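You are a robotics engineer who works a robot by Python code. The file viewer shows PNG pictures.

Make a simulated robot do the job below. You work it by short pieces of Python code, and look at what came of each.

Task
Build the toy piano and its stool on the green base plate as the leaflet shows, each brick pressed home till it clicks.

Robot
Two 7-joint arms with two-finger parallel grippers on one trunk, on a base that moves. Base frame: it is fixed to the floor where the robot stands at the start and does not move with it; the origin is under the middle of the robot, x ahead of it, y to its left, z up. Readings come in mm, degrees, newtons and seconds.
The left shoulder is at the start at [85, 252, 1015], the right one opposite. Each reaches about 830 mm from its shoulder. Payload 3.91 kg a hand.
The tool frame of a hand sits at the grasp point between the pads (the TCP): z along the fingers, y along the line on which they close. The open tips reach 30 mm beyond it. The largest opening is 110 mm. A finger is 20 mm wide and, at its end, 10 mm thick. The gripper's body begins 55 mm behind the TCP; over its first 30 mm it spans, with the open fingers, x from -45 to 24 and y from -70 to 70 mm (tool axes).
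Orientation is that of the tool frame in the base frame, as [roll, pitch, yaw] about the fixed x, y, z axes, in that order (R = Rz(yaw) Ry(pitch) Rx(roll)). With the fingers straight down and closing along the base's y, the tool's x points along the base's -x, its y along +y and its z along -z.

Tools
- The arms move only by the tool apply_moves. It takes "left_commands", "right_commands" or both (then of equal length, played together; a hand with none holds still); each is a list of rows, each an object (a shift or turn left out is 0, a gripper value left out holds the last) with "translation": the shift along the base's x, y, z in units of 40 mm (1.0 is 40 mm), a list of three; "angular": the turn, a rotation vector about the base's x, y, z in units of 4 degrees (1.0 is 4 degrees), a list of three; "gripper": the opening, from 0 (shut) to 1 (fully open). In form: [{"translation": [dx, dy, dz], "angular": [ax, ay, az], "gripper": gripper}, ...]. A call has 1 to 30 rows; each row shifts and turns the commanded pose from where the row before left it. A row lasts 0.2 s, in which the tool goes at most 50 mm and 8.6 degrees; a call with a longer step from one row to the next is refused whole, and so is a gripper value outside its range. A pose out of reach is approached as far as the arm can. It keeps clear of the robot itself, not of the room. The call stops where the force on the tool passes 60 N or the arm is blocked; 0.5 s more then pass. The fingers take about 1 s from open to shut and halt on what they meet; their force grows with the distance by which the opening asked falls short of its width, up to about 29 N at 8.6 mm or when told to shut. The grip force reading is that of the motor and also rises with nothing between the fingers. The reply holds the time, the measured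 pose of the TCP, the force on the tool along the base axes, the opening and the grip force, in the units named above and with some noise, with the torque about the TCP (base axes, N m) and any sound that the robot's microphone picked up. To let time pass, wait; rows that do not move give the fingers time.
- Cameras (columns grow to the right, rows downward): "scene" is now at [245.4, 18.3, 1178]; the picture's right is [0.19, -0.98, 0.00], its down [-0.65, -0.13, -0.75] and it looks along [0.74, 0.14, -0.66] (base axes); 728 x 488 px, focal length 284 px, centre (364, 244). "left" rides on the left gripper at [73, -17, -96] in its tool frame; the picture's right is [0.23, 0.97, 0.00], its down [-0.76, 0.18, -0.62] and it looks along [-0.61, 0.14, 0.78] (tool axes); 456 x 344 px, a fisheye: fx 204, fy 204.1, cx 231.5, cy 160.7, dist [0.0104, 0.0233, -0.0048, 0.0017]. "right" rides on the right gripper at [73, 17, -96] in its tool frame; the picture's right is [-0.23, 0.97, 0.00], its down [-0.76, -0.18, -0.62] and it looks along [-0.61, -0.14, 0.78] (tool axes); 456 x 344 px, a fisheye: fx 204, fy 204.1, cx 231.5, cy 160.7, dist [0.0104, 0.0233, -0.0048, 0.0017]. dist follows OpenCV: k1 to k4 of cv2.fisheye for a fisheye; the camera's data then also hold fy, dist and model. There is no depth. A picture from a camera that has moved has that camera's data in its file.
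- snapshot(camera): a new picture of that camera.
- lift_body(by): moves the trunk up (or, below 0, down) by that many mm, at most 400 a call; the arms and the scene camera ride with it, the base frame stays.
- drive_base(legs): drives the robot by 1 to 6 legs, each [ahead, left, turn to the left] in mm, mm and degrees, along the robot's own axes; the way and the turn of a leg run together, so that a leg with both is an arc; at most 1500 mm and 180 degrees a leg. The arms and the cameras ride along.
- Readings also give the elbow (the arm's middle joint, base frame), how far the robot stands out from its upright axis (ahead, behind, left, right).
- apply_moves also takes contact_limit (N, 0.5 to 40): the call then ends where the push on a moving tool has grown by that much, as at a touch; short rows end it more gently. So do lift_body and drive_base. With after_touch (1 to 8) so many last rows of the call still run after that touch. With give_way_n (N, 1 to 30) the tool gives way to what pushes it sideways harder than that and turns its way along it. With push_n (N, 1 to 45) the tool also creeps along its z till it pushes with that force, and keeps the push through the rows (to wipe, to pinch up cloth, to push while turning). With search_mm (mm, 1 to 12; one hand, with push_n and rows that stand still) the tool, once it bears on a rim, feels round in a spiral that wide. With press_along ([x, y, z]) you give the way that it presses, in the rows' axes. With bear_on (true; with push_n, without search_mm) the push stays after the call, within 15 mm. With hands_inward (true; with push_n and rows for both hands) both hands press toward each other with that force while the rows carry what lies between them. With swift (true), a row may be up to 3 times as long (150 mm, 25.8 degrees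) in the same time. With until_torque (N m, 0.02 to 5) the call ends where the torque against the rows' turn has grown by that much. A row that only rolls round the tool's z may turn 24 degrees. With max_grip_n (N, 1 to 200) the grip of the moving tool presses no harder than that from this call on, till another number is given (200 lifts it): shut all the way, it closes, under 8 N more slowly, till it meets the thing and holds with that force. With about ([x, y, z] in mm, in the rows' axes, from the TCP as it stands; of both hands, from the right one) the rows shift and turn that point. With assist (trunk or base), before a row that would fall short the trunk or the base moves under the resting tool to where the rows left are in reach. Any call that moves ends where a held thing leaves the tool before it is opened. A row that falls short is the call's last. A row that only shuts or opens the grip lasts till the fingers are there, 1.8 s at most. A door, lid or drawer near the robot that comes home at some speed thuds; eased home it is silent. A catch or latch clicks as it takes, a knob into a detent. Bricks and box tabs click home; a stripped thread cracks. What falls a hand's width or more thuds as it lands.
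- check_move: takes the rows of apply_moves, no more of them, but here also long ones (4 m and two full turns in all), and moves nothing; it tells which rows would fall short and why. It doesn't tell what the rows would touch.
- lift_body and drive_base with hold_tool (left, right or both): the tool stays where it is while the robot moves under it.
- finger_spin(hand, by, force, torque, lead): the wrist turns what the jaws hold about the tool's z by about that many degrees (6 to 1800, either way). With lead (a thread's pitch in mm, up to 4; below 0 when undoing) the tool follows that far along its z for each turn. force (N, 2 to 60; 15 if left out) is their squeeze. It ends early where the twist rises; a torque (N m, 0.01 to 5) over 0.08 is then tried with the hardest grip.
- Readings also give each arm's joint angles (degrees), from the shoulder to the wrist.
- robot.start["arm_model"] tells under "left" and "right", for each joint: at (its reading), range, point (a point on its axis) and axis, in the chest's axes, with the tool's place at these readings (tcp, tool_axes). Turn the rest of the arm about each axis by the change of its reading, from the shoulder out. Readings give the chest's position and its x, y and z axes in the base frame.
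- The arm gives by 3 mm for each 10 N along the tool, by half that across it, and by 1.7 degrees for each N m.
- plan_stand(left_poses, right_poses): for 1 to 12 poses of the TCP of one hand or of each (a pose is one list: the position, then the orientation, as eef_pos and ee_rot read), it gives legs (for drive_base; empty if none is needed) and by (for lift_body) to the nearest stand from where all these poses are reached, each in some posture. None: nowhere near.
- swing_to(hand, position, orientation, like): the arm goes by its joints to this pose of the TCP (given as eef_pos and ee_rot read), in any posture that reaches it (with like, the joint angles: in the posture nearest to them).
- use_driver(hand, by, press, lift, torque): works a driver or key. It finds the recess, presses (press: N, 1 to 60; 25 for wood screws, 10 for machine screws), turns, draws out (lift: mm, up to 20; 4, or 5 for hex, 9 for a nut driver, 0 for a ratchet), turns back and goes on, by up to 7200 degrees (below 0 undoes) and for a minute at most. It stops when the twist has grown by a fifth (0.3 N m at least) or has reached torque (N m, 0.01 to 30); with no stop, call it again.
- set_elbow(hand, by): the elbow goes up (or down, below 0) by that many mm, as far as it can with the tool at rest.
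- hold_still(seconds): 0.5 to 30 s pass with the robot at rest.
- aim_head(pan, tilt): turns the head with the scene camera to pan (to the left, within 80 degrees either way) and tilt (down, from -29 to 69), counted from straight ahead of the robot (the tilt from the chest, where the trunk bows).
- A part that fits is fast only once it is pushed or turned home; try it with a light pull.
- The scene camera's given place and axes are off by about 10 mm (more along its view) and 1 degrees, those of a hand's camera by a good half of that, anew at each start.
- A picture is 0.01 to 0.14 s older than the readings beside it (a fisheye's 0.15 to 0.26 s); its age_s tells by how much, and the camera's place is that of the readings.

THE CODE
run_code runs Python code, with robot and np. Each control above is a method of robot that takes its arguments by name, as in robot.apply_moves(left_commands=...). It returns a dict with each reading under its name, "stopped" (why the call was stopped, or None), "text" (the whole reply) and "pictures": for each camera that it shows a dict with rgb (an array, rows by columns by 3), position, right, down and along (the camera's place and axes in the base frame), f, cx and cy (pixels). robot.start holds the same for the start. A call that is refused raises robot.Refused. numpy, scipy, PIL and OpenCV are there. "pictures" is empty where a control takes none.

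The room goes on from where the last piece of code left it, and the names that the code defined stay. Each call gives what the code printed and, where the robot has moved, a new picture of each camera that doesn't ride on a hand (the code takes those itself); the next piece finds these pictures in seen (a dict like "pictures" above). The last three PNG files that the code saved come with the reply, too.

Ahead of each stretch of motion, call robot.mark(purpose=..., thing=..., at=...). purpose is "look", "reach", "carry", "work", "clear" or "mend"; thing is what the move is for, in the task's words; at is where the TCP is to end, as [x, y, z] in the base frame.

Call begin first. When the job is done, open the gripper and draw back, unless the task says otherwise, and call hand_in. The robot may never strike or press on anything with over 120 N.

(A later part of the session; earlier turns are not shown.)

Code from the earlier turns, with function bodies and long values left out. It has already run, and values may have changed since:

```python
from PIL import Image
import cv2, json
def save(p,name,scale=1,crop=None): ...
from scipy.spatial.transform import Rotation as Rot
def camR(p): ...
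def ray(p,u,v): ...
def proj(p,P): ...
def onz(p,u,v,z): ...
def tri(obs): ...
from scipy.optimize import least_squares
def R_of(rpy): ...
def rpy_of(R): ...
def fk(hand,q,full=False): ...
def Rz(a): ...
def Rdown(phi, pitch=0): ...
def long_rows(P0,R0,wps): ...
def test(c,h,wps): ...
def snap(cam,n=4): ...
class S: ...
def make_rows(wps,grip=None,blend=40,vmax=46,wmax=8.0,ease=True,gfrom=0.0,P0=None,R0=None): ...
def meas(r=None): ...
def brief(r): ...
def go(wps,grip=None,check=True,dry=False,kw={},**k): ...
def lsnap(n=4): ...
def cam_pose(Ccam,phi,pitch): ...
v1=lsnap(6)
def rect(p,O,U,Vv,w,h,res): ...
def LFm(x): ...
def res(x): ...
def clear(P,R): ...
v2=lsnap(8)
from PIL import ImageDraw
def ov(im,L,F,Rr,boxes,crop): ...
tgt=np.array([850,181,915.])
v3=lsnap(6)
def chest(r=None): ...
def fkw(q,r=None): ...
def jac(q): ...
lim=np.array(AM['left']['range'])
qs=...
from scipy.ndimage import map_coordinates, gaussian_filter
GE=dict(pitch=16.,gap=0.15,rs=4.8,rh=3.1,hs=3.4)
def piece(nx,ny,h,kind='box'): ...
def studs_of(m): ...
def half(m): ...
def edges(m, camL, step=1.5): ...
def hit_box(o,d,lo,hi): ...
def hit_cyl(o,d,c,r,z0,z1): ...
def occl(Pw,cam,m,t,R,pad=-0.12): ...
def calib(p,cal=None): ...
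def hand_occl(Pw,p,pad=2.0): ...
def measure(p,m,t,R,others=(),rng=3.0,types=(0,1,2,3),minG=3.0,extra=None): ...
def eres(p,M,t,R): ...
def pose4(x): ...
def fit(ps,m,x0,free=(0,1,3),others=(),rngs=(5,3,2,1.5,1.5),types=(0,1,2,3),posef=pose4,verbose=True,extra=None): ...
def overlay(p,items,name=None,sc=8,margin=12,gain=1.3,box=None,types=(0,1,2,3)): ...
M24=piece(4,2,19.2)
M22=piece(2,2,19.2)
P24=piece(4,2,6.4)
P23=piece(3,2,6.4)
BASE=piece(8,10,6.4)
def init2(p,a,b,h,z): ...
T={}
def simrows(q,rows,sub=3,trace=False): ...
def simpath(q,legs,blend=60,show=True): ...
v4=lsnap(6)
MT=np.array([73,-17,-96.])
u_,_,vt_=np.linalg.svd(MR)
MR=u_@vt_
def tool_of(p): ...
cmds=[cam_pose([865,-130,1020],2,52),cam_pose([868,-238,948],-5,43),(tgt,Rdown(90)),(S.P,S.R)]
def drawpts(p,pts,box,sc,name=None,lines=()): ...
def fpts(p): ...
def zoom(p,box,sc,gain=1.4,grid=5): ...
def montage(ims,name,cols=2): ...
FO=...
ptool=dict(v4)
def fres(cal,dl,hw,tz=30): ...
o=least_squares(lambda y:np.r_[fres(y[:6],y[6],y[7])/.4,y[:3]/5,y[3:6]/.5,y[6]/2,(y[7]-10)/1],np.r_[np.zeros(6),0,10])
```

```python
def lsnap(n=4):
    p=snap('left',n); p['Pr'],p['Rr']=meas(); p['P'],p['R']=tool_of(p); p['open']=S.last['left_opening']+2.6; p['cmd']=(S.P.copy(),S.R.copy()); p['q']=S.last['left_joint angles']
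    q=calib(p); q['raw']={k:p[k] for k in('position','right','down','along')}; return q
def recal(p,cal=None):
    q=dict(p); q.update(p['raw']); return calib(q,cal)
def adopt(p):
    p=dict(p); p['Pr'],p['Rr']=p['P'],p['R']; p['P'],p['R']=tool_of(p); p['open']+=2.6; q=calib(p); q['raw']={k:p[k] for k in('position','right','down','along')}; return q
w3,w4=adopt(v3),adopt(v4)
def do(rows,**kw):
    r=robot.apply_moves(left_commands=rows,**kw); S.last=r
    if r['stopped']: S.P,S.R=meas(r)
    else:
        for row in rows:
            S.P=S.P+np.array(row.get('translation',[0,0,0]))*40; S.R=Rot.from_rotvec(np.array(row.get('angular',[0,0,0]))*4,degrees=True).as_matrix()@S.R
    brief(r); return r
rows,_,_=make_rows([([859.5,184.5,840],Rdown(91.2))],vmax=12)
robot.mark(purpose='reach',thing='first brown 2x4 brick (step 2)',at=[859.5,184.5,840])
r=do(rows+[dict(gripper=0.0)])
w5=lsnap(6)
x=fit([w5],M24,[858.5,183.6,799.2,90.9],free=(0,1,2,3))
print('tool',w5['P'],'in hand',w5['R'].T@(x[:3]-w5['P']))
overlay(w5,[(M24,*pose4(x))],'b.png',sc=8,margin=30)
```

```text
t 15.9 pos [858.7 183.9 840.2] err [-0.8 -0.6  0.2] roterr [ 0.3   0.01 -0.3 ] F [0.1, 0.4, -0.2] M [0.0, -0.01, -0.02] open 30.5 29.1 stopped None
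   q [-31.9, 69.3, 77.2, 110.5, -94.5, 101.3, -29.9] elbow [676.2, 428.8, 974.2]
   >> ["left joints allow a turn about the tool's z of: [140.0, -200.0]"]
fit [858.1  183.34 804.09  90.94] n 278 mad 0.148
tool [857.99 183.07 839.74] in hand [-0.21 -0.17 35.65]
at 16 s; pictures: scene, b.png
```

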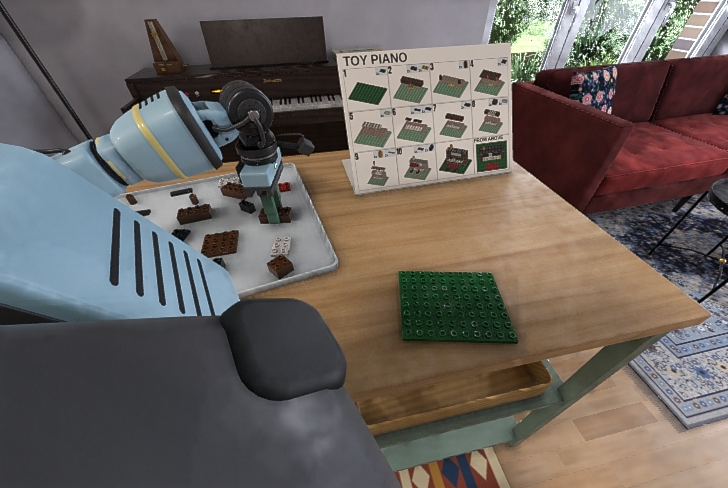

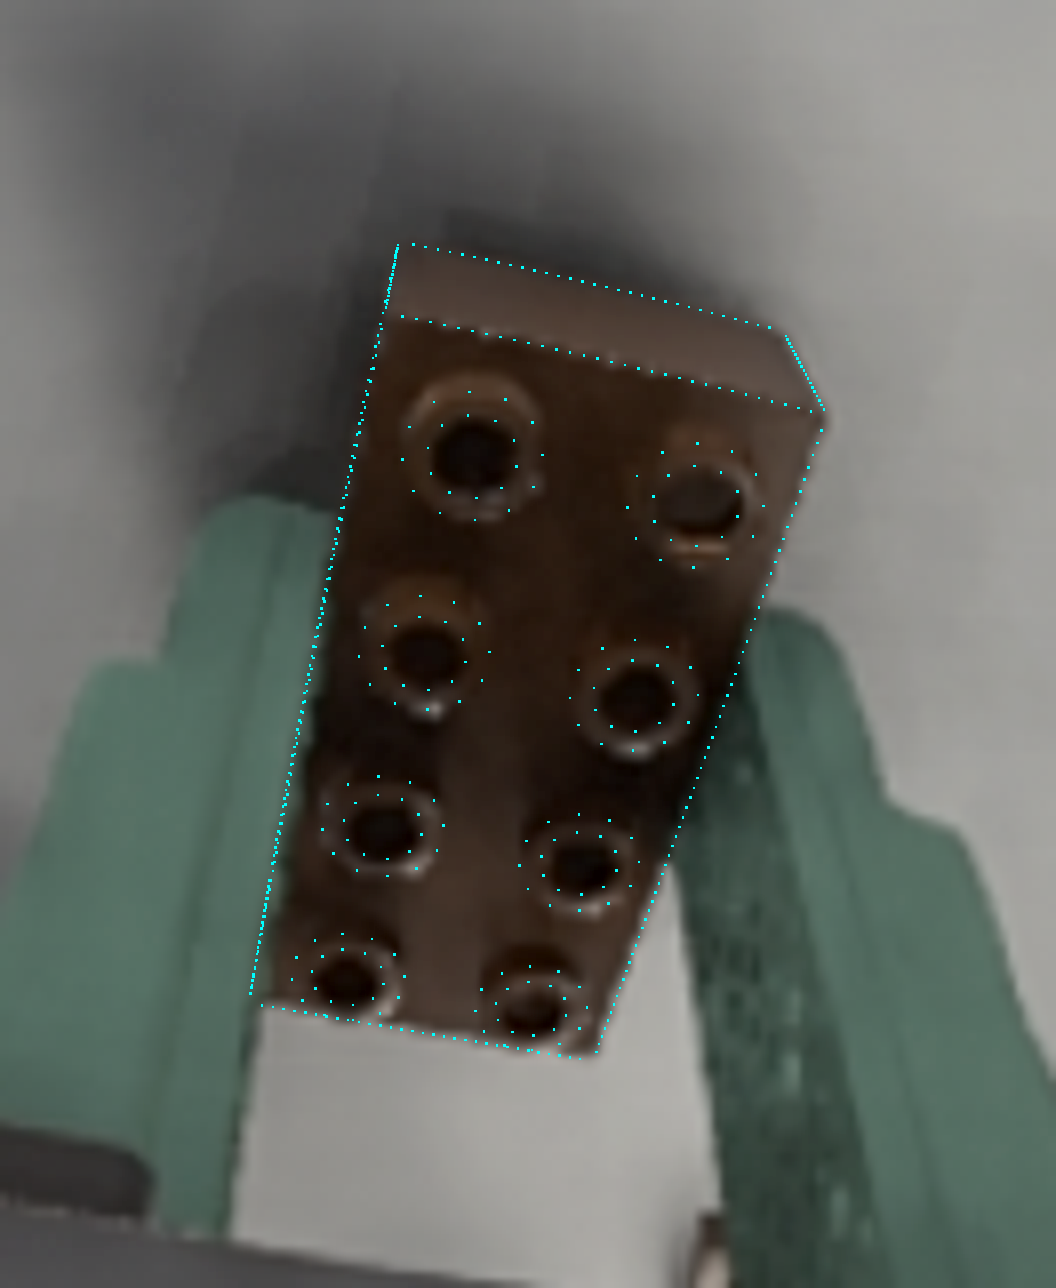

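```python
T0={}
for n in ['red','wpl_a','br22a']:
    x0=T[n][1].copy(); x0[:3]+=[0,7,-4]
    for p in (w3,w4,w5):
        print(n,end=' '); x0=fit([p],T[n][0],x0,free=(0,1,2,3))
for p in (w3,w4,w5): print(p['P'],p['Pr'],rpy_of(p['R']),rpy_of(p['Rr']))
def pose6(x): return np.array(x[:3]),Rot.from_rotvec([x[4],x[5],0],degrees=True).as_matrix()@Rz(x[3])
fit([w5],M24,list(x)+[0,0],free=range(6),posef=pose6)
fit([w4],M24,[858.5,183.6,799.2,90.9,0,0],free=range(6),posef=pose6)
save(w5,'a.png',3)
```

```text
red fit [979.42 210.21 799.91 104.19] n 368 mad 0.153
red fit [980.99 209.01 798.38 104.43] n 351 mad 0.212
red fit [979.56 208.81 802.78 104.28] n 352 mad 0.185
wpl_a fit [ 765.46  156.05  801.5  -179.08] n 291 mad 0.199
wpl_a fit [ 766.22  154.3   800.03 -178.72] n 287 mad 0.236
wpl_a fit [ 754.11  157.4   788.4  -178.96] n 253 mad 0.241
br22a fit [ 705.58  145.18  799.82 -133.69] n 242 mad 0.109
br22a fit [ 706.91  143.34  799.54 -133.58] n 209 mad 0.157
br22a fit [ 712.31  143.03  802.31 -124.42] n 148 mad 0.224
[848.94 180.09 913.27] [849.7 181.7 915.5] [-179.87   -0.07  -90.41] [-179.9   -0.1  -90.4]
[858.55 177.38 849.  ] [857.5 177.1 849.5] [179.97   0.15 -89.14] [179.9   0.4 -89.1]
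[857.99 183.07 839.74] [858.7 183.9 840.2] [179.92   0.09 -89.08] [180.    0.3 -89.1]
fit [858.49 182.95 804.55  90.97  -0.59  -0.95] n 278 mad 0.136
fit [858.39 183.6  799.18  90.87  -0.01   0.35] n 362 mad 0.174
at 16 s; pictures: a.png
```

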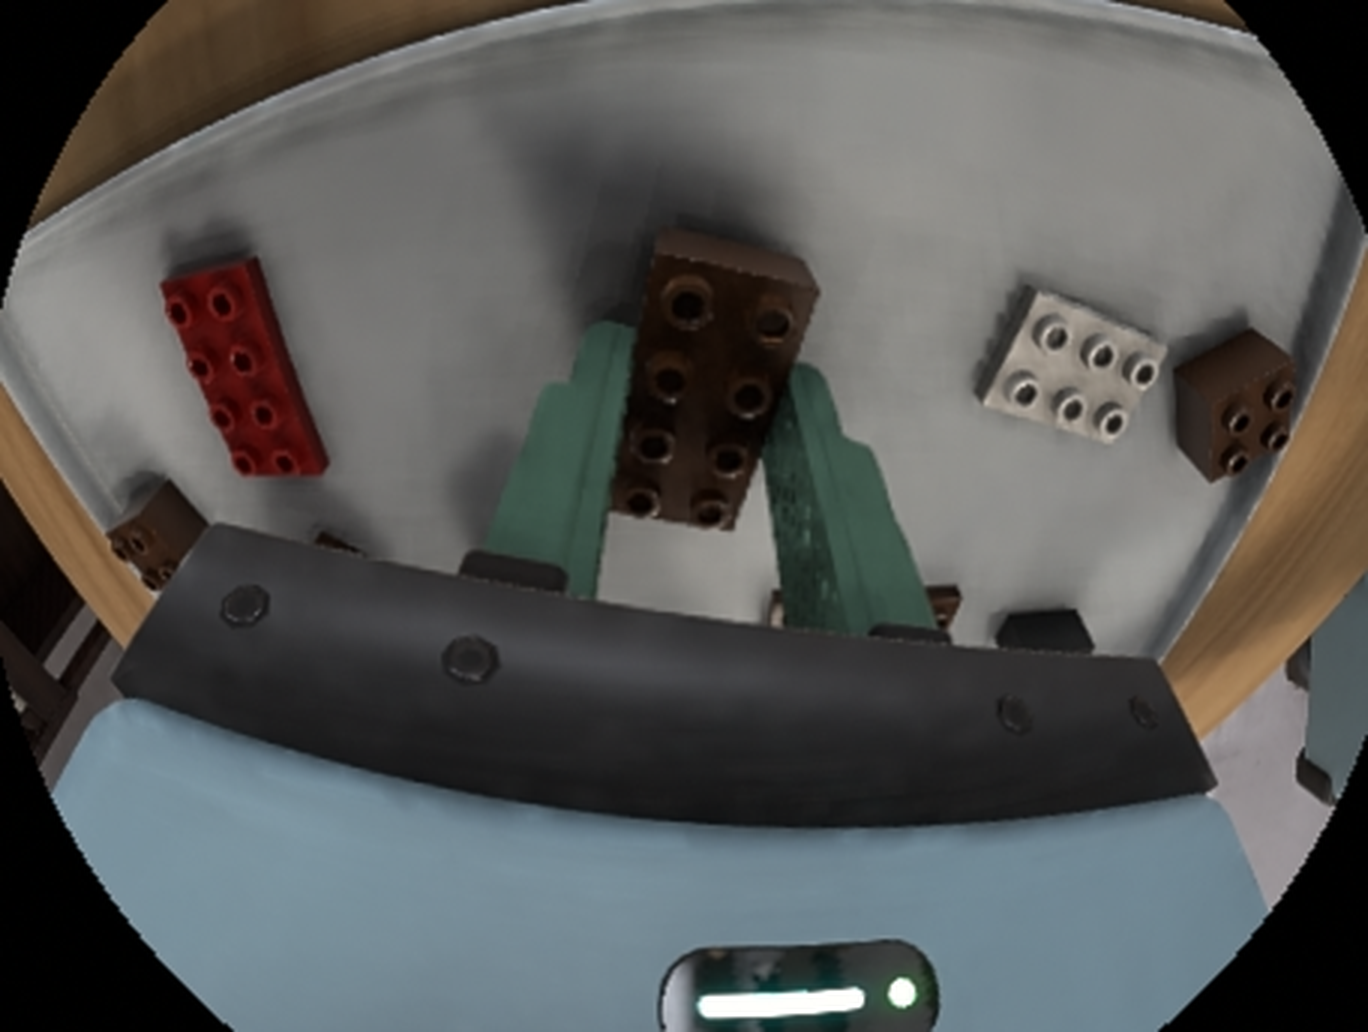

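```python
STILL=[dict(translation=[0,0,0])]*2
def go(wps,grip=None,check=True,tail=STILL,head=[],kw={},**k):
    rows,P,R=make_rows(wps,grip,**k)
    if check:
        ch=rows if len(rows)<=30 else make_rows(wps,None,**{**k,'vmax':46*len(rows)/26,'wmax':8*len(rows)/26})[0]
        t=robot.check_move(left_commands=ch)['text']
        if 'every row is in reach' not in t: print('NOT MOVED',t); raise RuntimeError('reach')
    rows=head+rows+tail
    for i in range(0,len(rows),30):
        r=do(rows[i:i+30],**kw)
        if r['stopped']: break
    return r
robot.mark(purpose='carry',thing='first brown 2x4 brick (step 2)',at=[661,-114,843])
r=go([([859.5,184.5,900],Rdown(91.2)),([661,-114,900],Rdown(87.5)),([661,-114,868],Rdown(87.5))],blend=45)
w6=lsnap(6); save(w6,'a.png',3)
```

```text
t 18.7 pos [ 661.6 -114.7  868.8] err [ 0.6 -0.7  0.8] roterr [ 0.2  -0.01 -0.2 ] F [-0.3, -0.3, 0.7] M [0.01, 0.0, -0.02] open 30.5 28.5 stopped None
   q [-38.5, 120.5, 77.2, 118.7, -81.7, 87.7, 24.5] elbow [776.0, 171.1, 1066.0]
   >> ["left joints allow a turn about the tool's z of: [190.0, -150.0]"]
at 19 s; pictures: scene, a.png
```

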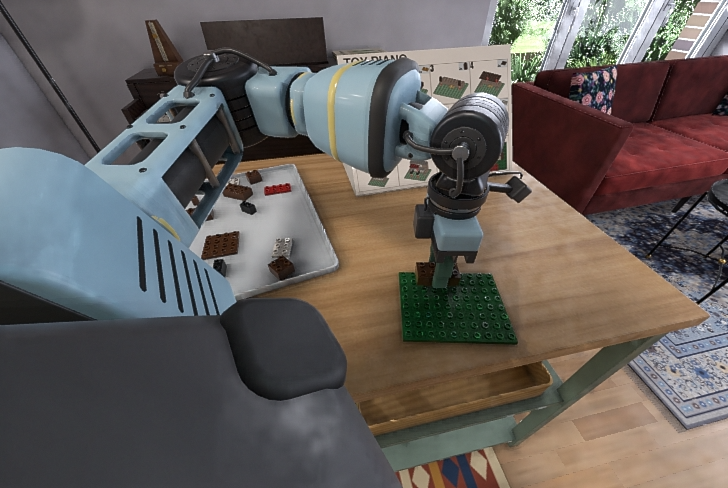

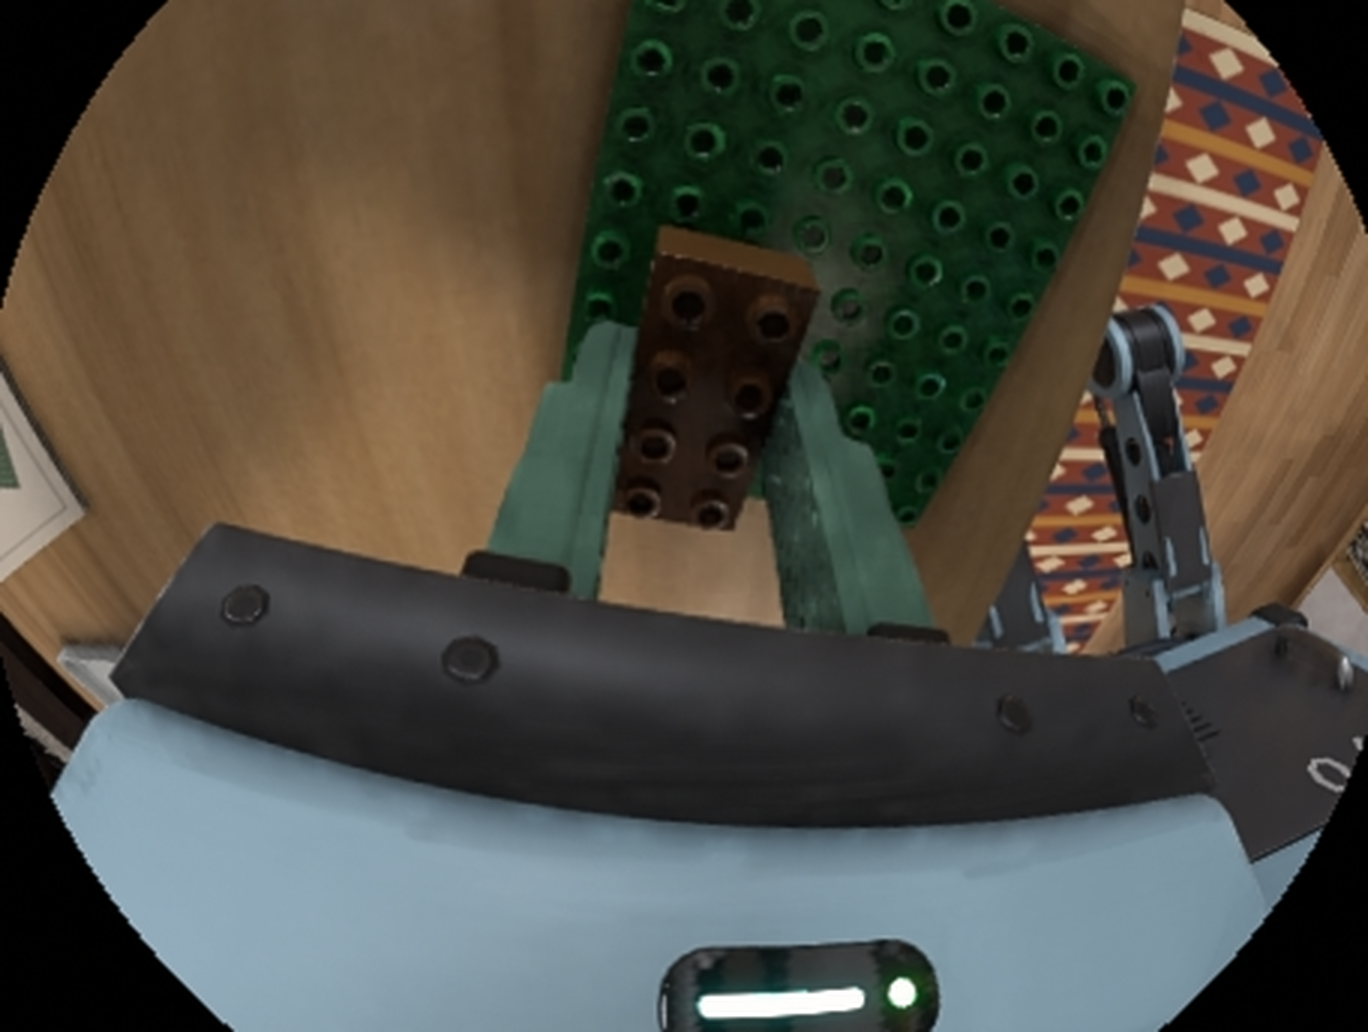

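```python
def sxy(r_,c): return np.array([56-16*r_,72-16*c,0.])
obs={(7,9):(1116,97),(7,8):(1093,152),(7,5):(1022,305),(4,9):(958,16),(0,7):(651,60),(0,4):(609,250),(4,8):(937,76)}
o=least_squares(lambda x:np.concatenate([proj(w6,x[:3]+Rz(x[3])@(sxy(*k)+[0,0,9.8]))-(np.array(v)/3-.5) for k,v in obs.items()]),[628,-144,801,-3]); print(o.x,np.abs(o.fun).max())
def inhand(p,t,R): return p['R'].T@(t-p['P']),p['R'].T@R
def fromhand(p,h): return p['P']+p['R']@h[0],p['R']@h[1]
h5=inhand(w5,*pose4(x))
t,R=fromhand(w6,h5); xb=fit([w6],M24,list(t)+[rpy_of(R)[2],0,0],free=range(6),posef=pose6,rngs=(2,1.5,1.5)); print(inhand(w6,*pose6(xb))[0])
xb=fit([w6],M24,list(t)+[rpy_of(R)[2]],free=range(4),rngs=(2,1.5,1.5)); print(inhand(w6,*pose4(xb))[0],h5[0])
held=[(M24,*pose4(xb))]
xp=fit([w6],BASE,list(o.x)+[0,0],free=range(6),posef=pose6,others=held,rngs=(2,1.5,1.5))
xp2=fit([w6],BASE,xp,free=range(6),posef=pose6,others=held,rngs=(1.5,1.5),types=(2,))
xp3=fit([w6],BASE,o.x,free=range(4),others=held,rngs=(2,1.5,1.5))
overlay(w6,held+[(BASE,*pose6(xp))],'a.png',sc=7,box=(180,0,390,190))
```

```text
[ 630.63 -138.6   800.94   -3.12] 0.598879108642322
fit [ 661.14 -115.61  832.29   87.42   -0.62    0.01] n 286 mad 0.149
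[ 0.14 -0.08 35.29]
fit [ 661.11 -115.29  832.     87.38] n 289 mad 0.16
[-0.17 -0.04 35.58] [-0.21 -0.17 35.65]
fit [ 630.44 -138.27  800.78   -3.17   -0.3    -0.71] n 1131 mad 0.139
fit [ 630.57 -138.27  801.23   -3.15   -0.19   -0.23] n 453 mad 0.195
fit [ 630.42 -138.26  800.36   -3.26] n 1135 mad 0.158
at 19 s; pictures: a.png
```

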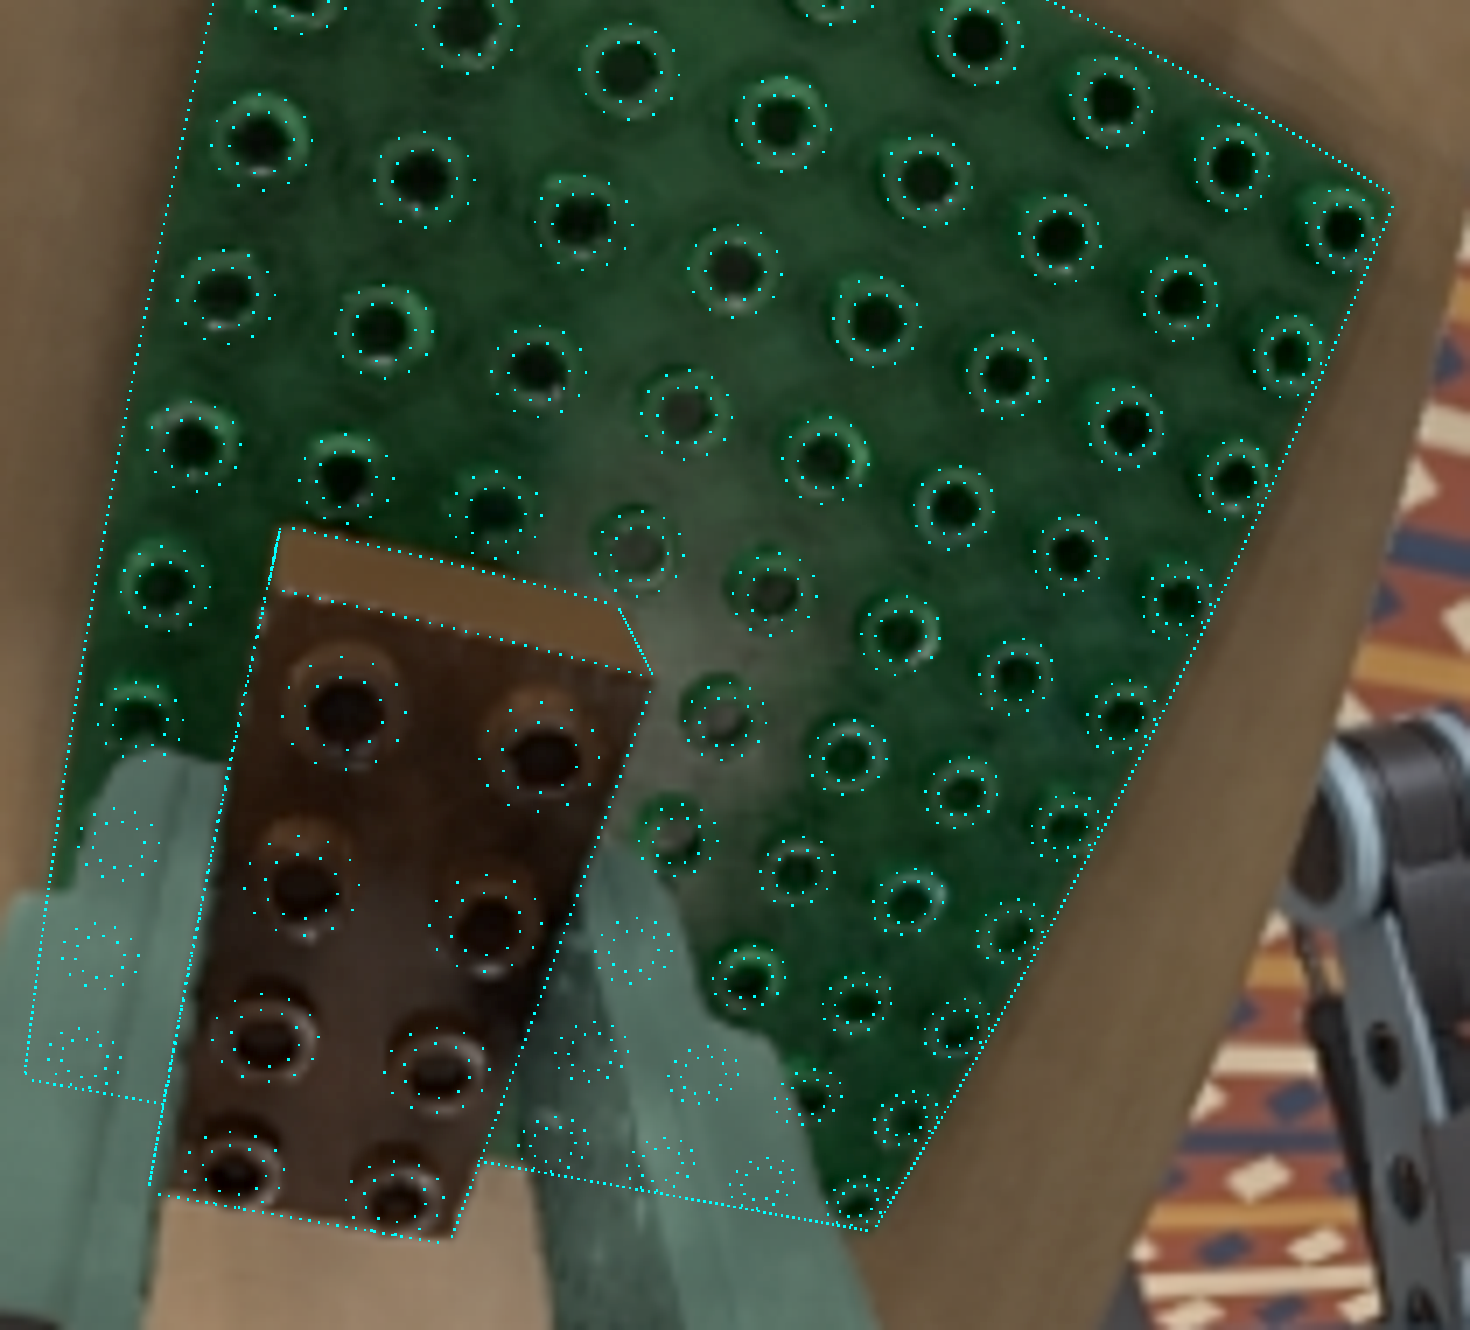

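```python
def studfit(p,m,t,R,others=()):
    out=[]
    for it in range(3):
        M=measure(p,m,t,R,others=others,rng=1.5,types=(1,2)); sc=studs_of(m)
        c=sc[np.linalg.norm(M['Pl'][:,None,:2]-sc[None],axis=2).argmin(1)]; d=M['Pl'][:,:2]-c; d/=np.linalg.norm(d,axis=1,keepdims=True)
        def f(y):
            Pl=np.c_[c+d*np.where(M['K']==1,y[0],y[1])[:,None],np.full(len(c),m['h']+y[2])]
            return eres(p,{**M,'Pl':Pl},t,R)
        y=least_squares(f,[GE['rs'],GE['rh'],GE['hs']],loss='cauchy',f_scale=.3).x; GE['rs'],GE['rh'],GE['hs']=y
    print('studs',y); return y
for p,m,x0,ot in [(w5,M24,x,()),(w6,M24,xb,()),(w6,BASE,xp3,held),(w5,P24,[979.56,208.81,802.78,104.28],()),(w5,P23,[765,154.5,803.7,-179],()),(w4,M22,[706.91,143.34,799.54,-133.58],())]:
    GE.update(rs=4.7,rh=2.9,hs=3.8)
    xx=fit([p],m,x0,free=range(4),others=ot,types=(0,3),rngs=(2,1.5,1.5)); studfit(p,m,*pose4(xx),others=ot)
montage([zoom(w5,(320,85,440,165),8,grid=0),zoom(w5,(45,80,125,165),8,grid=0)],'a.png')
```

```text
fit [858.08 183.35 803.88  90.95] n 121 mad 0.114
studs [4.69 2.96 4.37]
fit [ 661.08 -115.26  831.75   87.43] n 134 mad 0.127
studs [4.69 2.95 4.45]
fit [ 630.43 -138.17  799.84   -3.3 ] n 184 mad 0.09
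studs [4.6  2.73 4.35]
fit [979.61 208.86 802.56 104.18] n 181 mad 0.166
studs [4.67 2.69 4.18]
fit [ 765.38  154.55  804.26 -179.03] n 153 mad 0.162
studs [4.68 2.68 4.24]
fit [ 706.48  143.42  798.93 -133.47] n 126 mad 0.072
studs [4.65 2.63 4.22]
at 19 s; pictures: a.png
```

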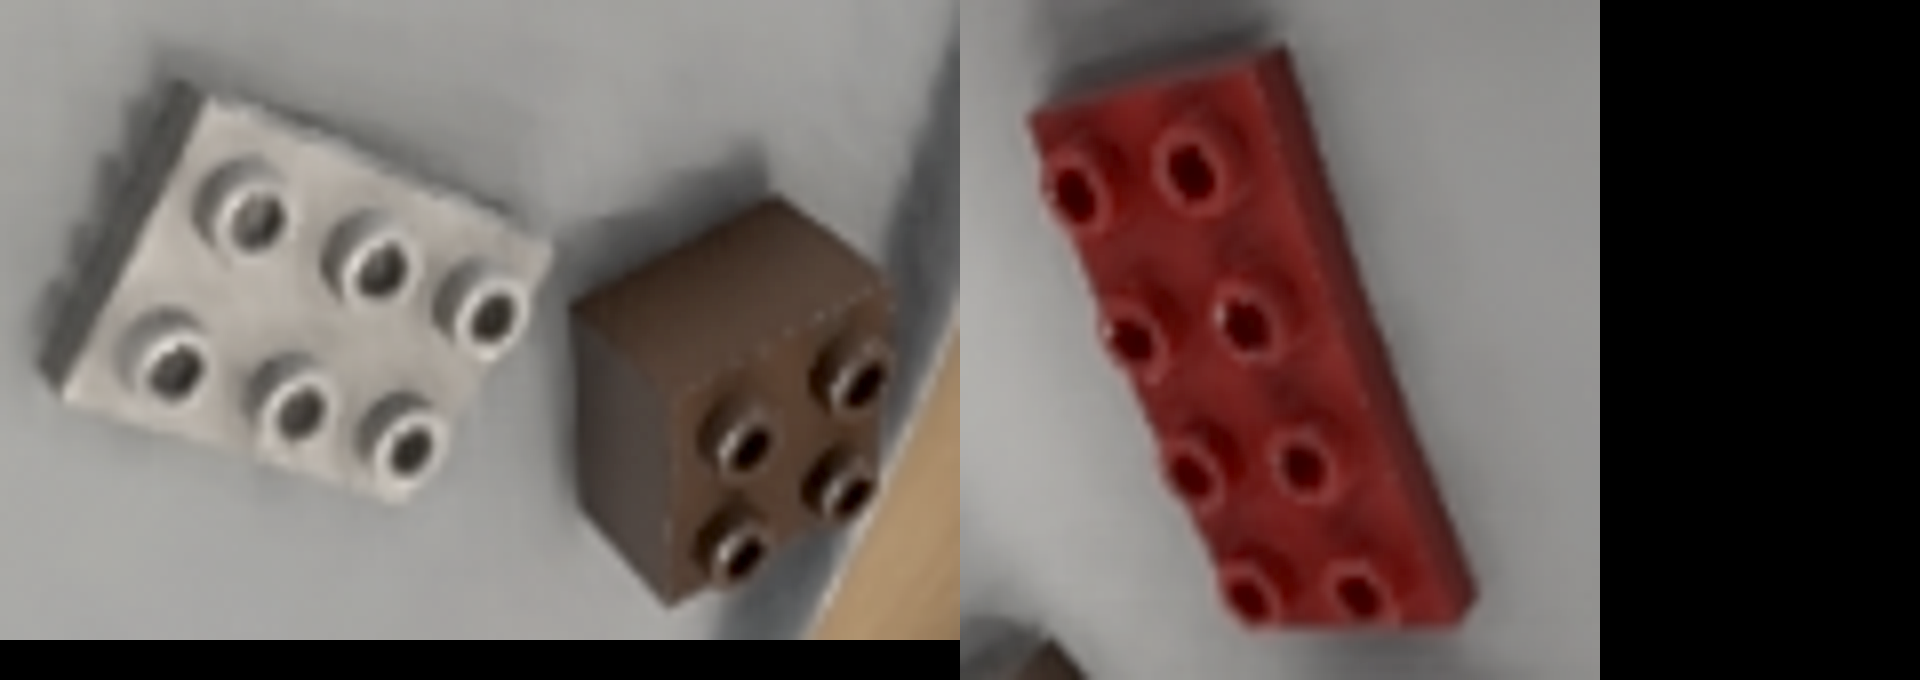

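```python
GE.update(rs=4.68,rh=2.8,hs=4.4)
built=[]  # (model, X, Y, z above plate top, yaw relative to plate)
def placed(xp,b):
    m,X,Y,z,yw=b; return m,np.array(xp[:3])+Rz(xp[3])@np.array([X,Y,6.4+z]),Rz(xp[3]+yw)
def fit_scene(p,xp0,held=(),free=(0,1,2,3),rngs=(2.5,1.5,1.5),use_built=True,verbose=True):
    # plate and the pieces already on it, as one rigid thing
    x=np.array(xp0,float); free=list(free); ps=p if isinstance(p,list) else [p]
    for rng in rngs:
        its=[(BASE,0,0,-6.4,0)]+built; W=[placed(x,b) for b in its]; Ms=[]
        for p in ps:
          for k,b in enumerate(its):
            if k and not use_built: break
            M=measure(p,*W[k],others=W[:k]+W[k+1:]+list(held),rng=rng)
            M['Pl']=M['Pl']@Rz(b[4]).T+[b[1],b[2],6.4+b[3]]; Ms.append((p,M))
        def f(y):
            z=x.copy(); z[free]=y; return np.concatenate([eres(p,M,*(pose4(z) if len(z)==4 else pose6(z))) for p,M in Ms if len(M['w'])])
        o=least_squares(f,x[free],loss='cauchy',f_scale=.35); x[free]=o.x
    if verbose: print('plate',x,'n',len(o.fun),'mad',round(np.median(np.abs(o.fun)),3))
    return x
def fit_held(p,m,h,free=(0,1,2,3),rngs=(2,1.5,1.5),**k):
    t,R=fromhand(p,h); xb=fit([p],m,list(t)+[rpy_of(R)[2]],free=free,rngs=rngs,verbose=False,**k); hh=inhand(p,*pose4(xb))
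    print('held',xb,'in hand',hh[0],'yaw',round((xb[3]-rpy_of(p['R'])[2]+90)%180-90,2)); return xb,hh
def offset(xp,xb,b):
    _,t,R=placed(xp,b); d=t-xb[:3]; dy=(xp[3]+b[4]-xb[3]+45)%90-45
    if b[0]['kind']=='round': dy=0
    print('to go',d,'yaw',round(dy,2)); return d,dy
xb,h=fit_held(w6,M24,h5); XP=fit_scene(w6,xp3,[(M24,*pose4(xb))])
A1=(M24,32,32,0,90)
d,dy=offset(XP,xb,A1)
r=go([(S.P+d+[0,0,7.5],Rz(dy)@S.R)],vmax=15)
w7=lsnap(6)
xb,h=fit_held(w7,M24,h); XP=fit_scene(w7,XP,[(M24,*pose4(xb))]); d,dy=offset(XP,xb,A1)
fit_scene(w7,list(XP)+[0,0],[(M24,*pose4(xb))],free=range(6))
print(w7['P']-w6['P'],w7['Pr']-w6['Pr'],w7['cmd'][0]-w6['cmd'][0])
```

```text
held [ 661.03 -115.28  831.78   87.52] in hand [-0.18  0.05 35.8 ] yaw 0.1
plate [ 630.48 -138.33  799.98   -3.21] n 1135 mad 0.074
to go [  3.2   7.1 -25.4] yaw -0.73
t 19.6 pos [ 664.2 -107.1  849.9] err [ 0.  -0.2 -0.2] roterr [ 0.2  -0.01 -0.37] F [0.5, 0.4, -0.2] M [0.0, 0.01, -0.02] open 30.5 29.0 stopped None
   q [-39.6, 119.2, 75.6, 119.9, -83.8, 85.8, 23.3] elbow [775.5, 177.8, 1059.8]
   >> ["left joints allow a turn about the tool's z of: [190.0, -150.0]"]
held [ 664.38 -108.27  812.95   86.66] in hand [-0.11  0.01 35.73] yaw 0.25
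plate [ 631.13 -137.59  798.79   -3.52] n 1115 mad 0.074
to go [ 0.65  0.66 -7.76] yaw -0.18
plate [ 631.12 -137.59  798.72   -3.5    -0.07    0.08] n 1114 mad 0.074
[  3.34   7.04 -18.9 ] [  2.6   7.6 -18.9] [  3.2   7.1 -17.9]
at 20 s; pictures: scene
```

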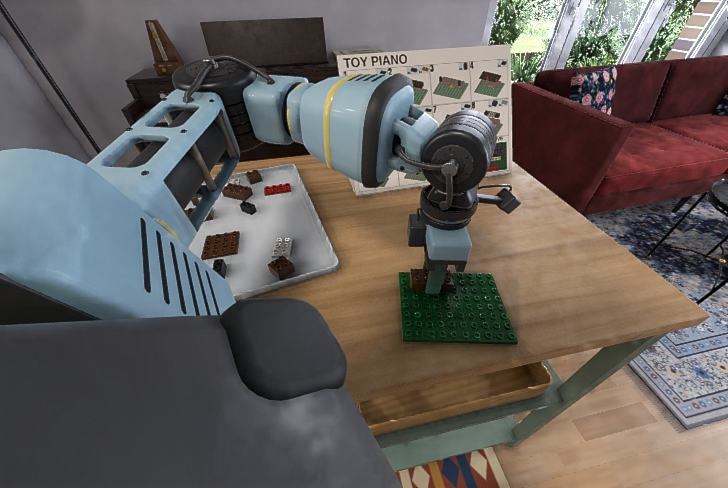

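```python
def rowto(d,dy=0): return dict(translation=[float(v)/40 for v in d],angular=[0,0,float(dy)/4])
robot.mark(purpose='work',thing='press the first brown 2x4 brick home',at=[664.8,-106.5,842])
rows=[rowto([d[0],d[1],-1.5],dy)]+[rowto([0,0,-1.3])]*5+STILL
r=do(rows,contact_limit=5)
w8=lsnap(4)
xb,h=fit_held(w8,M24,h); XP=fit_scene(w8,XP,[(M24,*pose4(xb))]); d,dy=offset(XP,xb,A1)
print(r['text'])
```

```text
t 21.3 pos [ 664.3 -107.5  844.7] err [0. 0. 0.] roterr [0. 0. 0.] F [-0.2, 0.6, -0.1] M [-0.04, -0.02, -0.02] open 30.5 28.8 stopped stopped in row 6 (left hand): the force on the tool changed by as much as was asked; the commanded pose now lies on the row's line, as far along as the tool got
   q [-39.8, 119.1, 75.0, 120.1, -84.3, 85.2, 23.4] elbow [777.4, 178.9, 1059.6]
   >> ["left joints allow a turn about the tool's z of: [190.0, -150.0]", "stopped in row 6 (left hand): the force on the tool changed by as much as was asked; the commanded pose now lies on the row's line, as far along as the tool got"]
held [ 663.05 -107.43  808.61   86.67] in hand [-0.06 -0.   35.62] yaw 0.23
plate [ 631.14 -137.45  799.61   -3.51] n 811 mad 0.186
to go [ 2.   -0.04 -2.6 ] yaw -0.19
t: 21.3
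left_eef_pos: [664.3, -107.5, 844.7]
left_ee_rot: [-180.0, 0.2, -93.5]
left_force: [-0.2, 0.6, -0.1]
left_moment: [-0.04, -0.02, -0.02]
left_opening: 30.5
left_grasp_force: 28.8
left_joint angles: [-39.8, 119.1, 75.0, 120.1, -84.3, 85.2, 23.4]
left_elbow: [777.4, 178.9, 1059.6]
right_eef_pos: [344.5, -266.1, 1106.2]
right_ee_rot: [180.0, 0.0, 121.0]
right_force: [0.2, -1.0, 1.1]
right_moment: [0.03, -0.01, -0.03]
right_opening: 109.8
right_grasp_force: 0.1
right_joint angles: [148.3, 20.0, -69.1, 94.7, -63.1, 115.0, -95.0]
right_elbow: [87.6, -360.8, 1157.3]
left joints allow a turn about the tool's z of: [190.0, -150.0]
trunk travel left (down, up): [-277.0, 237.0]
robot x, y, heading: [185.2, 135.9, -59.3]
stands out: [550.0, 319.0, 600.0, 411.0]
chest position: [220.2, 76.6, 1029.3]
chest axes: [[0.4234, -0.7036, -0.5707], [0.8568, 0.5156, 0.0], [0.2942, -0.489, 0.8212]]
head pan, tilt: [57.9, 42.0]
stopped in row 6 (left hand): the force on the tool changed by as much as was asked; the commanded pose now lies on the row's line, as far along as the tool got
at 21 s; pictures: scene
```

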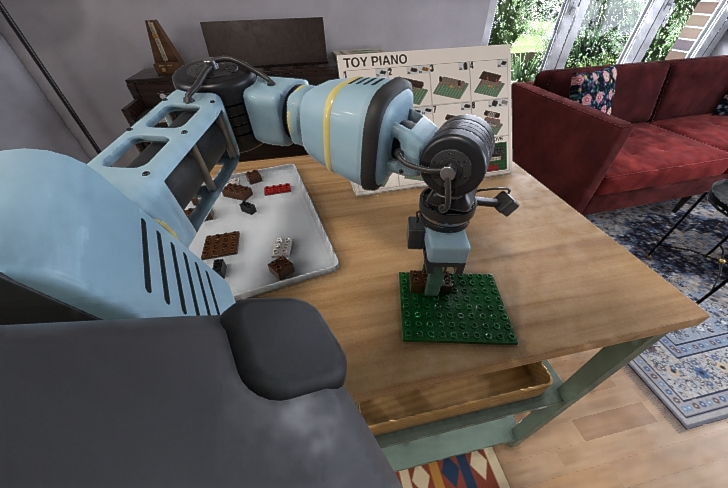

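```python
def coarse(p,items,others=(),span=4,step=.5,dzs=(0,),yaws=(0,),types=(0,1,2,3)):
    Ps=[];Ts=[]
    for k,(m,t,R) in enumerate(items):
        Pl,Tl,K=edges(m,(p['position']-t)@R); Pw=Pl@R.T+t; ok=np.isin(K,types)&~occl(Pw,p['position'],m,t,R)
        for o_ in list(items[:k])+list(items[k+1:])+list(others): ok&=~occl(Pw,p['position'],*o_,pad=.8)
        if 'P' in p: ok&=~hand_occl(Pw,p)
        Ps.append(Pw[ok]); Ts.append(Tl[ok]@R.T)
    Pw=np.vstack(Ps); Tw=np.vstack(Ts); c=items[0][1]
    img=gaussian_filter(np.sqrt(p['rgb'].astype(float)),(.6,.6,0)); gy,gx=np.gradient(img,axis=(0,1))
    Gm=np.stack([(gx*gx).sum(2),(gx*gy).sum(2),(gy*gy).sum(2)],-1).astype(np.float32)
    best=(-1,); g=np.arange(-span,span+.01,step); DX,DY=[a.ravel() for a in np.meshgrid(g,g)]
    for yw in yaws:
      Pq=(Pw-c)@Rz(yw).T+c; x=proj(p,Pq); tt=proj(p,Pq+.1*Tw@Rz(yw).T)-x; tt/=np.linalg.norm(tt,axis=1,keepdims=True); nx,ny=-tt[:,1],tt[:,0]
      for dz in dzs:
        X=proj(p,Pq[None]+np.c_[DX,DY,np.full(len(DX),dz)][:,None]).astype(np.float32)
        v=cv2.remap(Gm,X[...,0].copy(),X[...,1].copy(),cv2.INTER_LINEAR)
        s=np.minimum(np.sqrt(np.maximum(v[...,0]*nx*nx+2*v[...,1]*nx*ny+v[...,2]*ny*ny,0)),1.2).mean(1); i=s.argmax()
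        if s[i]>best[0]: best=(s[i],np.array([DX[i],DY[i],dz,yw]))
    return best[1]
def scene(p,xp0,held=(),span=4,**k):
    x=np.array(xp0,float); its=[placed(x,b) for b in [(BASE,0,0,-6.4,0)]+built]
    x[:4]+=coarse(p,its,held,span=span,dzs=(-2,0,2))
    return fit_scene(p,x,held,rngs=(2,1.5,1.5,1.5),**k)
XP=scene(w8,XP,[(M24,*pose4(xb))]); d,dy=offset(XP,xb,A1)
overlay(w8,[(M24,*pose4(xb)),(BASE,*pose4(XP))],'a.png',sc=8,box=(180,0,350,150))
```

```text
plate [ 628.98 -137.76  799.09   -3.59] n 1110 mad 0.076
to go [-0.13 -0.41 -3.12] yaw -0.27
at 21 s; pictures: a.png
```

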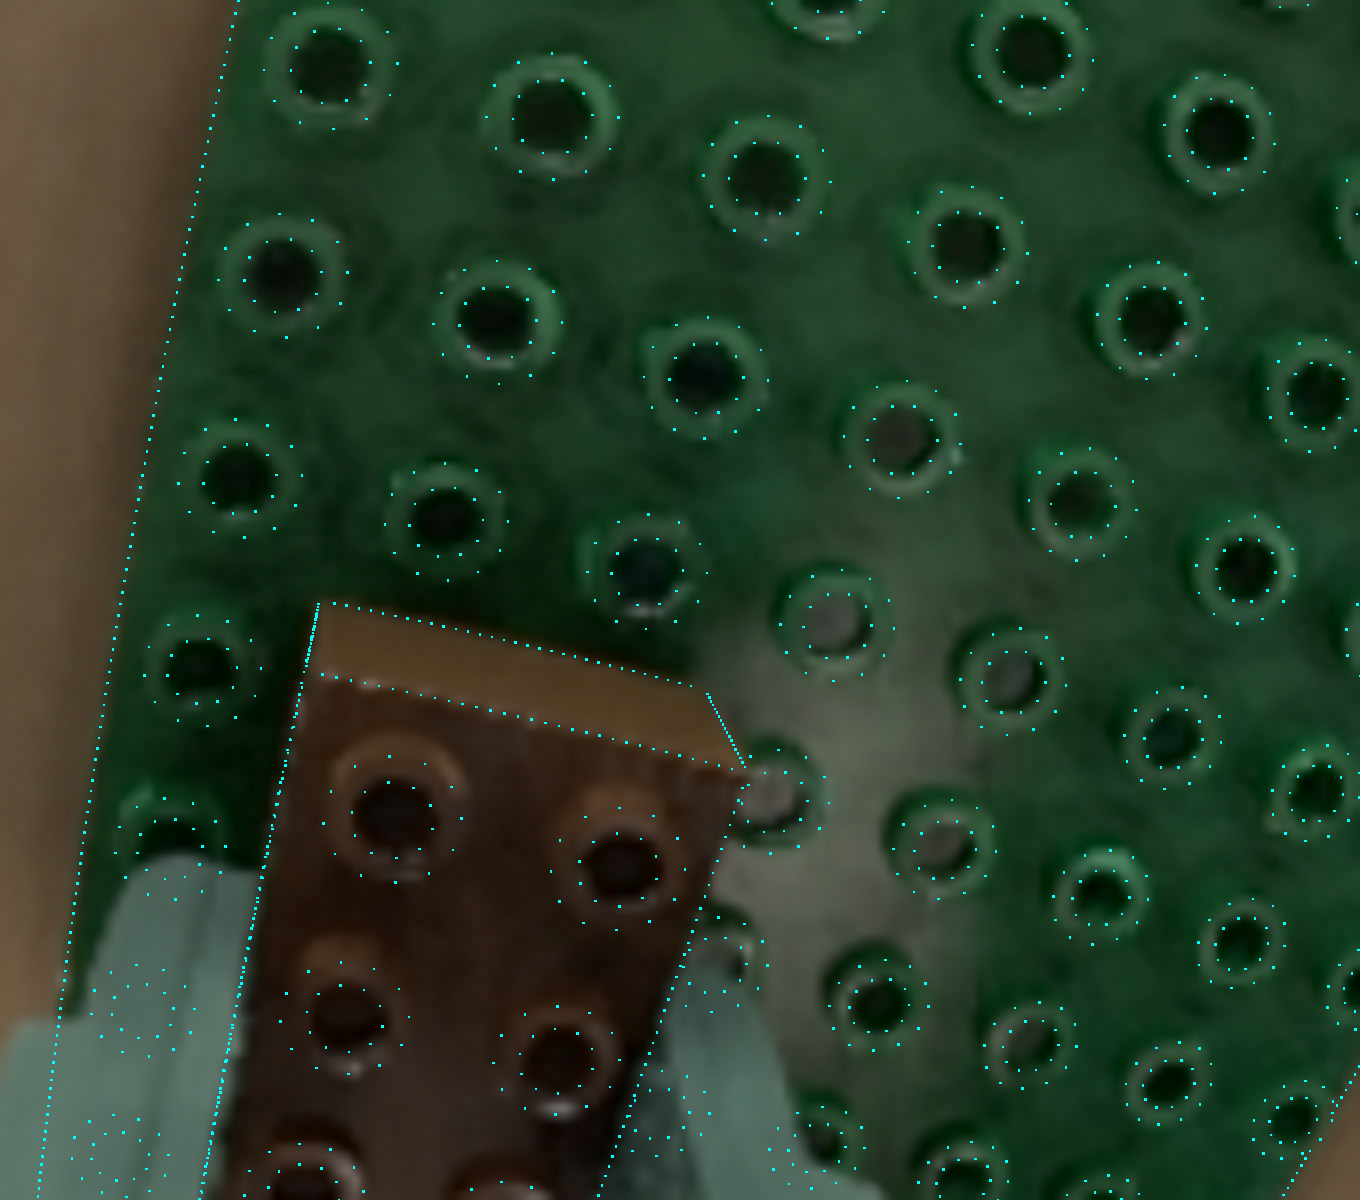

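```python
def pdo(rows,**kw):
    r=robot.apply_moves(left_commands=rows,**kw); S.last=r; S.P,S.R=meas(r); brief(r); return r
r=pdo([dict(translation=[0,0,0])]*3,push_n=20)
w9=lsnap(4)
xb,h=fit_held(w9,M24,h); XP=scene(w9,XP,[(M24,*pose4(xb))]); d,dy=offset(XP,xb,A1)
```

```text
t 22.1 pos [ 664.8 -107.   845.3] err [0. 0. 0.] roterr [0. 0. 0.] F [1.7, 0.9, 19.3] M [0.09, -0.07, -0.02] open 30.5 29.3 stopped None
   q [-39.8, 119.0, 74.7, 120.2, -84.7, 84.8, 23.4] elbow [777.4, 178.9, 1059.6]
   >> ["left joints allow a turn about the tool's z of: [190.0, -150.0]"]
held [ 663.48 -107.4   807.67   86.84] in hand [-0.11  0.11 35.61] yaw 0.31
plate [ 629.58 -137.83  798.49   -3.51] n 1108 mad 0.072
to go [-0.   -0.45 -2.78] yaw -0.35
at 22 s; pictures: scene
```

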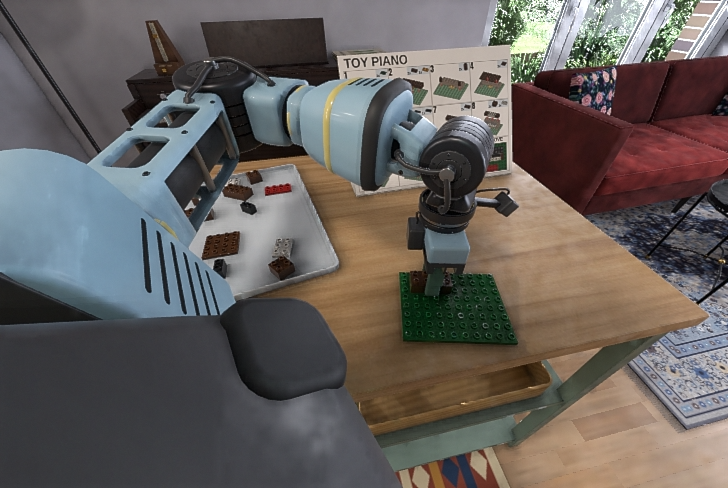

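```python
r=pdo([dict(translation=[0,0,0])]*3,push_n=36)
w9=lsnap(4)
xb,h=fit_held(w9,M24,h); XP=scene(w9,XP,[(M24,*pose4(xb))]); d,dy=offset(XP,xb,A1)
print({k:v for k,v in r.items() if k not in ('text','pictures') and not k.startswith(('left','right','chest'))})
```

```text
t 23.0 pos [ 664.2 -105.2  842.8] err [0. 0. 0.] roterr [0. 0. 0.] F [2.7, 3.4, 35.1] M [0.13, -0.02, 0.02] open 30.5 28.6 stopped None
   q [-40.0, 119.1, 74.3, 120.1, -85.2, 84.3, 23.4] elbow [777.4, 178.9, 1059.6]
   >> ["left joints allow a turn about the tool's z of: [190.0, -150.0]", 'heard: click']
held [ 663.87 -107.74  806.56   86.88] in hand [-0.2   0.17 35.65] yaw 0.44
plate [ 629.95 -138.13  800.21   -3.62] n 1107 mad 0.076
to go [ 0.03 -0.48  0.05] yaw -0.5
{'stopped': None, 't': 23.0, 'trunk travel left (down, up)': [-277.0, 237.0], 'robot x, y, heading': [185.2, 135.9, -59.3], 'stands out': [549.0, 320.0, 599.0, 412.0], 'head pan, tilt': [57.9, 42.0], 'heard': 'click'}
at 23 s; pictures: scene
```

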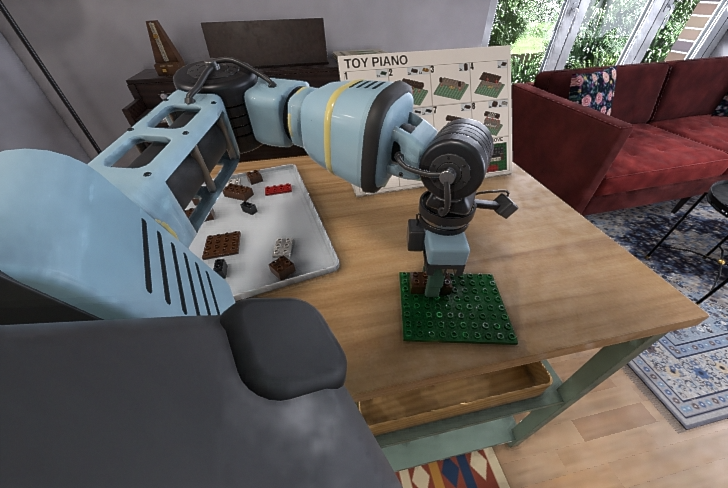

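```python
built.append(A1)
robot.mark(purpose='clear',thing='first brown 2x4 brick (step 2)',at=[664,-107,900])
r=do([dict(translation=[0,0,0],gripper=42/110)]+make_rows([(S.P+[0,0,55],S.R)])[0]+STILL)
w10=lsnap(4); XP=scene(w10,XP)
print(w10['P'],w10['Pr'],S.P)
overlay(w10,[placed(XP,b) for b in [(BASE,0,0,-6.4,0)]+built],'a.png',sc=6,margin=8)
def selfmotion(q,dz):
    q=np.array(q,float); P,R,pts=fkw(q); z0=pts[3][2]
    for it in range(400):
        p,r_,J=jac(q); n=np.linalg.svd(J)[2][-1]; e0=fkw(q)[2][3][2]
        if (e0-z0-dz)*np.sign(dz)>=0: break
        if (fkw(q+n*.1)[2][3][2]-e0)*np.sign(dz)<0: n=-n
        q2=q+n*1.0+np.degrees(np.linalg.pinv(J)@np.r_[(P-p)/1000,Rot.from_matrix(R@r_.T).as_rotvec()])
        if (q2<lim[:,0]).any() or (q2>lim[:,1]).any(): break
        q=q2
    return q
for dz in (60,120):
    q=selfmotion(S.last['left_joint angles'],dz); print(dz,q.round(),fkw(q)[2][3].round())
    simpath(q,[[([800,100,910],Rdown(95)),([865,360,900],Rdown(105)),([865,360,840],Rdown(105))],[([865,360,900],Rdown(105)),([800,100,910],Rdown(95)),([660,-170,900],Rdown(87)),([660,-170,845],Rdown(87))],
      [([660,-170,900],Rdown(87)),([800,100,910],Rdown(95)),([865,610,900],Rdown(90)),([865,610,840],Rdown(90))],[([865,610,900],Rdown(90)),([800,100,910],Rdown(45)),([640,-140,900],Rdown(0)),([640,-140,845],Rdown(0))]],blend=100)
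```

```text
t 24.4 pos [ 664.4 -106.5  881.4] err [  0.2  -1.3 -16.4] roterr [ 0.33  0.48 -0.  ] F [0.2, 0.8, 0.0] M [0.01, 0.0, -0.01] open 42.5 0.0 stopped None
   q [-34.6, 119.3, 75.3, 119.4, -79.6, 88.2, 22.7] elbow [774.1, 181.5, 1075.7]
   >> ["left joints allow a turn about the tool's z of: [190.0, -150.0]"]
plate [ 630.19 -137.79  799.73   -3.37] n 1583 mad 0.084
[ 663.86 -107.33  880.53] [ 664.4 -106.5  881.4] [ 664.2 -105.2  897.8]
60 [-15. 125.  51. 119. -73.  76.  20.] [ 755.  181. 1137.]
[865 360 840] [ -34.   51.   87.  101. -101.  107.  -45.] elbow [594. 483. 948.] minz 948.0 err 0.0
[ 660 -170  845] [-45. 129.  80. 109. -85.  86.  23.] elbow [ 768.  119. 1053.] minz 953.0 err 0.0
[865 610 840] [ -43.   50.   99.   56. -107.  101. -107.] elbow [583. 495. 982.] minz 967.0 err 0.0
[ 640 -140  845] [-49. 125.  86. 117. -86.  89. -59.] elbow [ 773.  139. 1038.] minz 971.0 err 0.0
120 [ -2. 134.  32. 119. -64.  63.  14.] [ 724.  168. 1198.]
[865 360 840] [ 88. 131. -81. 101. -69.  67. -48.] elbow [ 596.  465. 1138.] minz 1086.0 err 0.4
[ 660 -170  845] [-14. 143.  37. 109. -64.  59.  15.] elbow [ 718.   96. 1181.] minz 1057.0 err 0.4
[865 610 840] [ -43.   50.   99.   56. -107.  101. -107.] elbow [583. 495. 982.] minz 967.0 err 1.4
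[ 640 -140  845] [-49. 125.  86. 117. -86.  89. -59.] elbow [ 773.  139. 1038.] minz 971.0 err 0.0
at 24 s; pictures: scene, a.png
```

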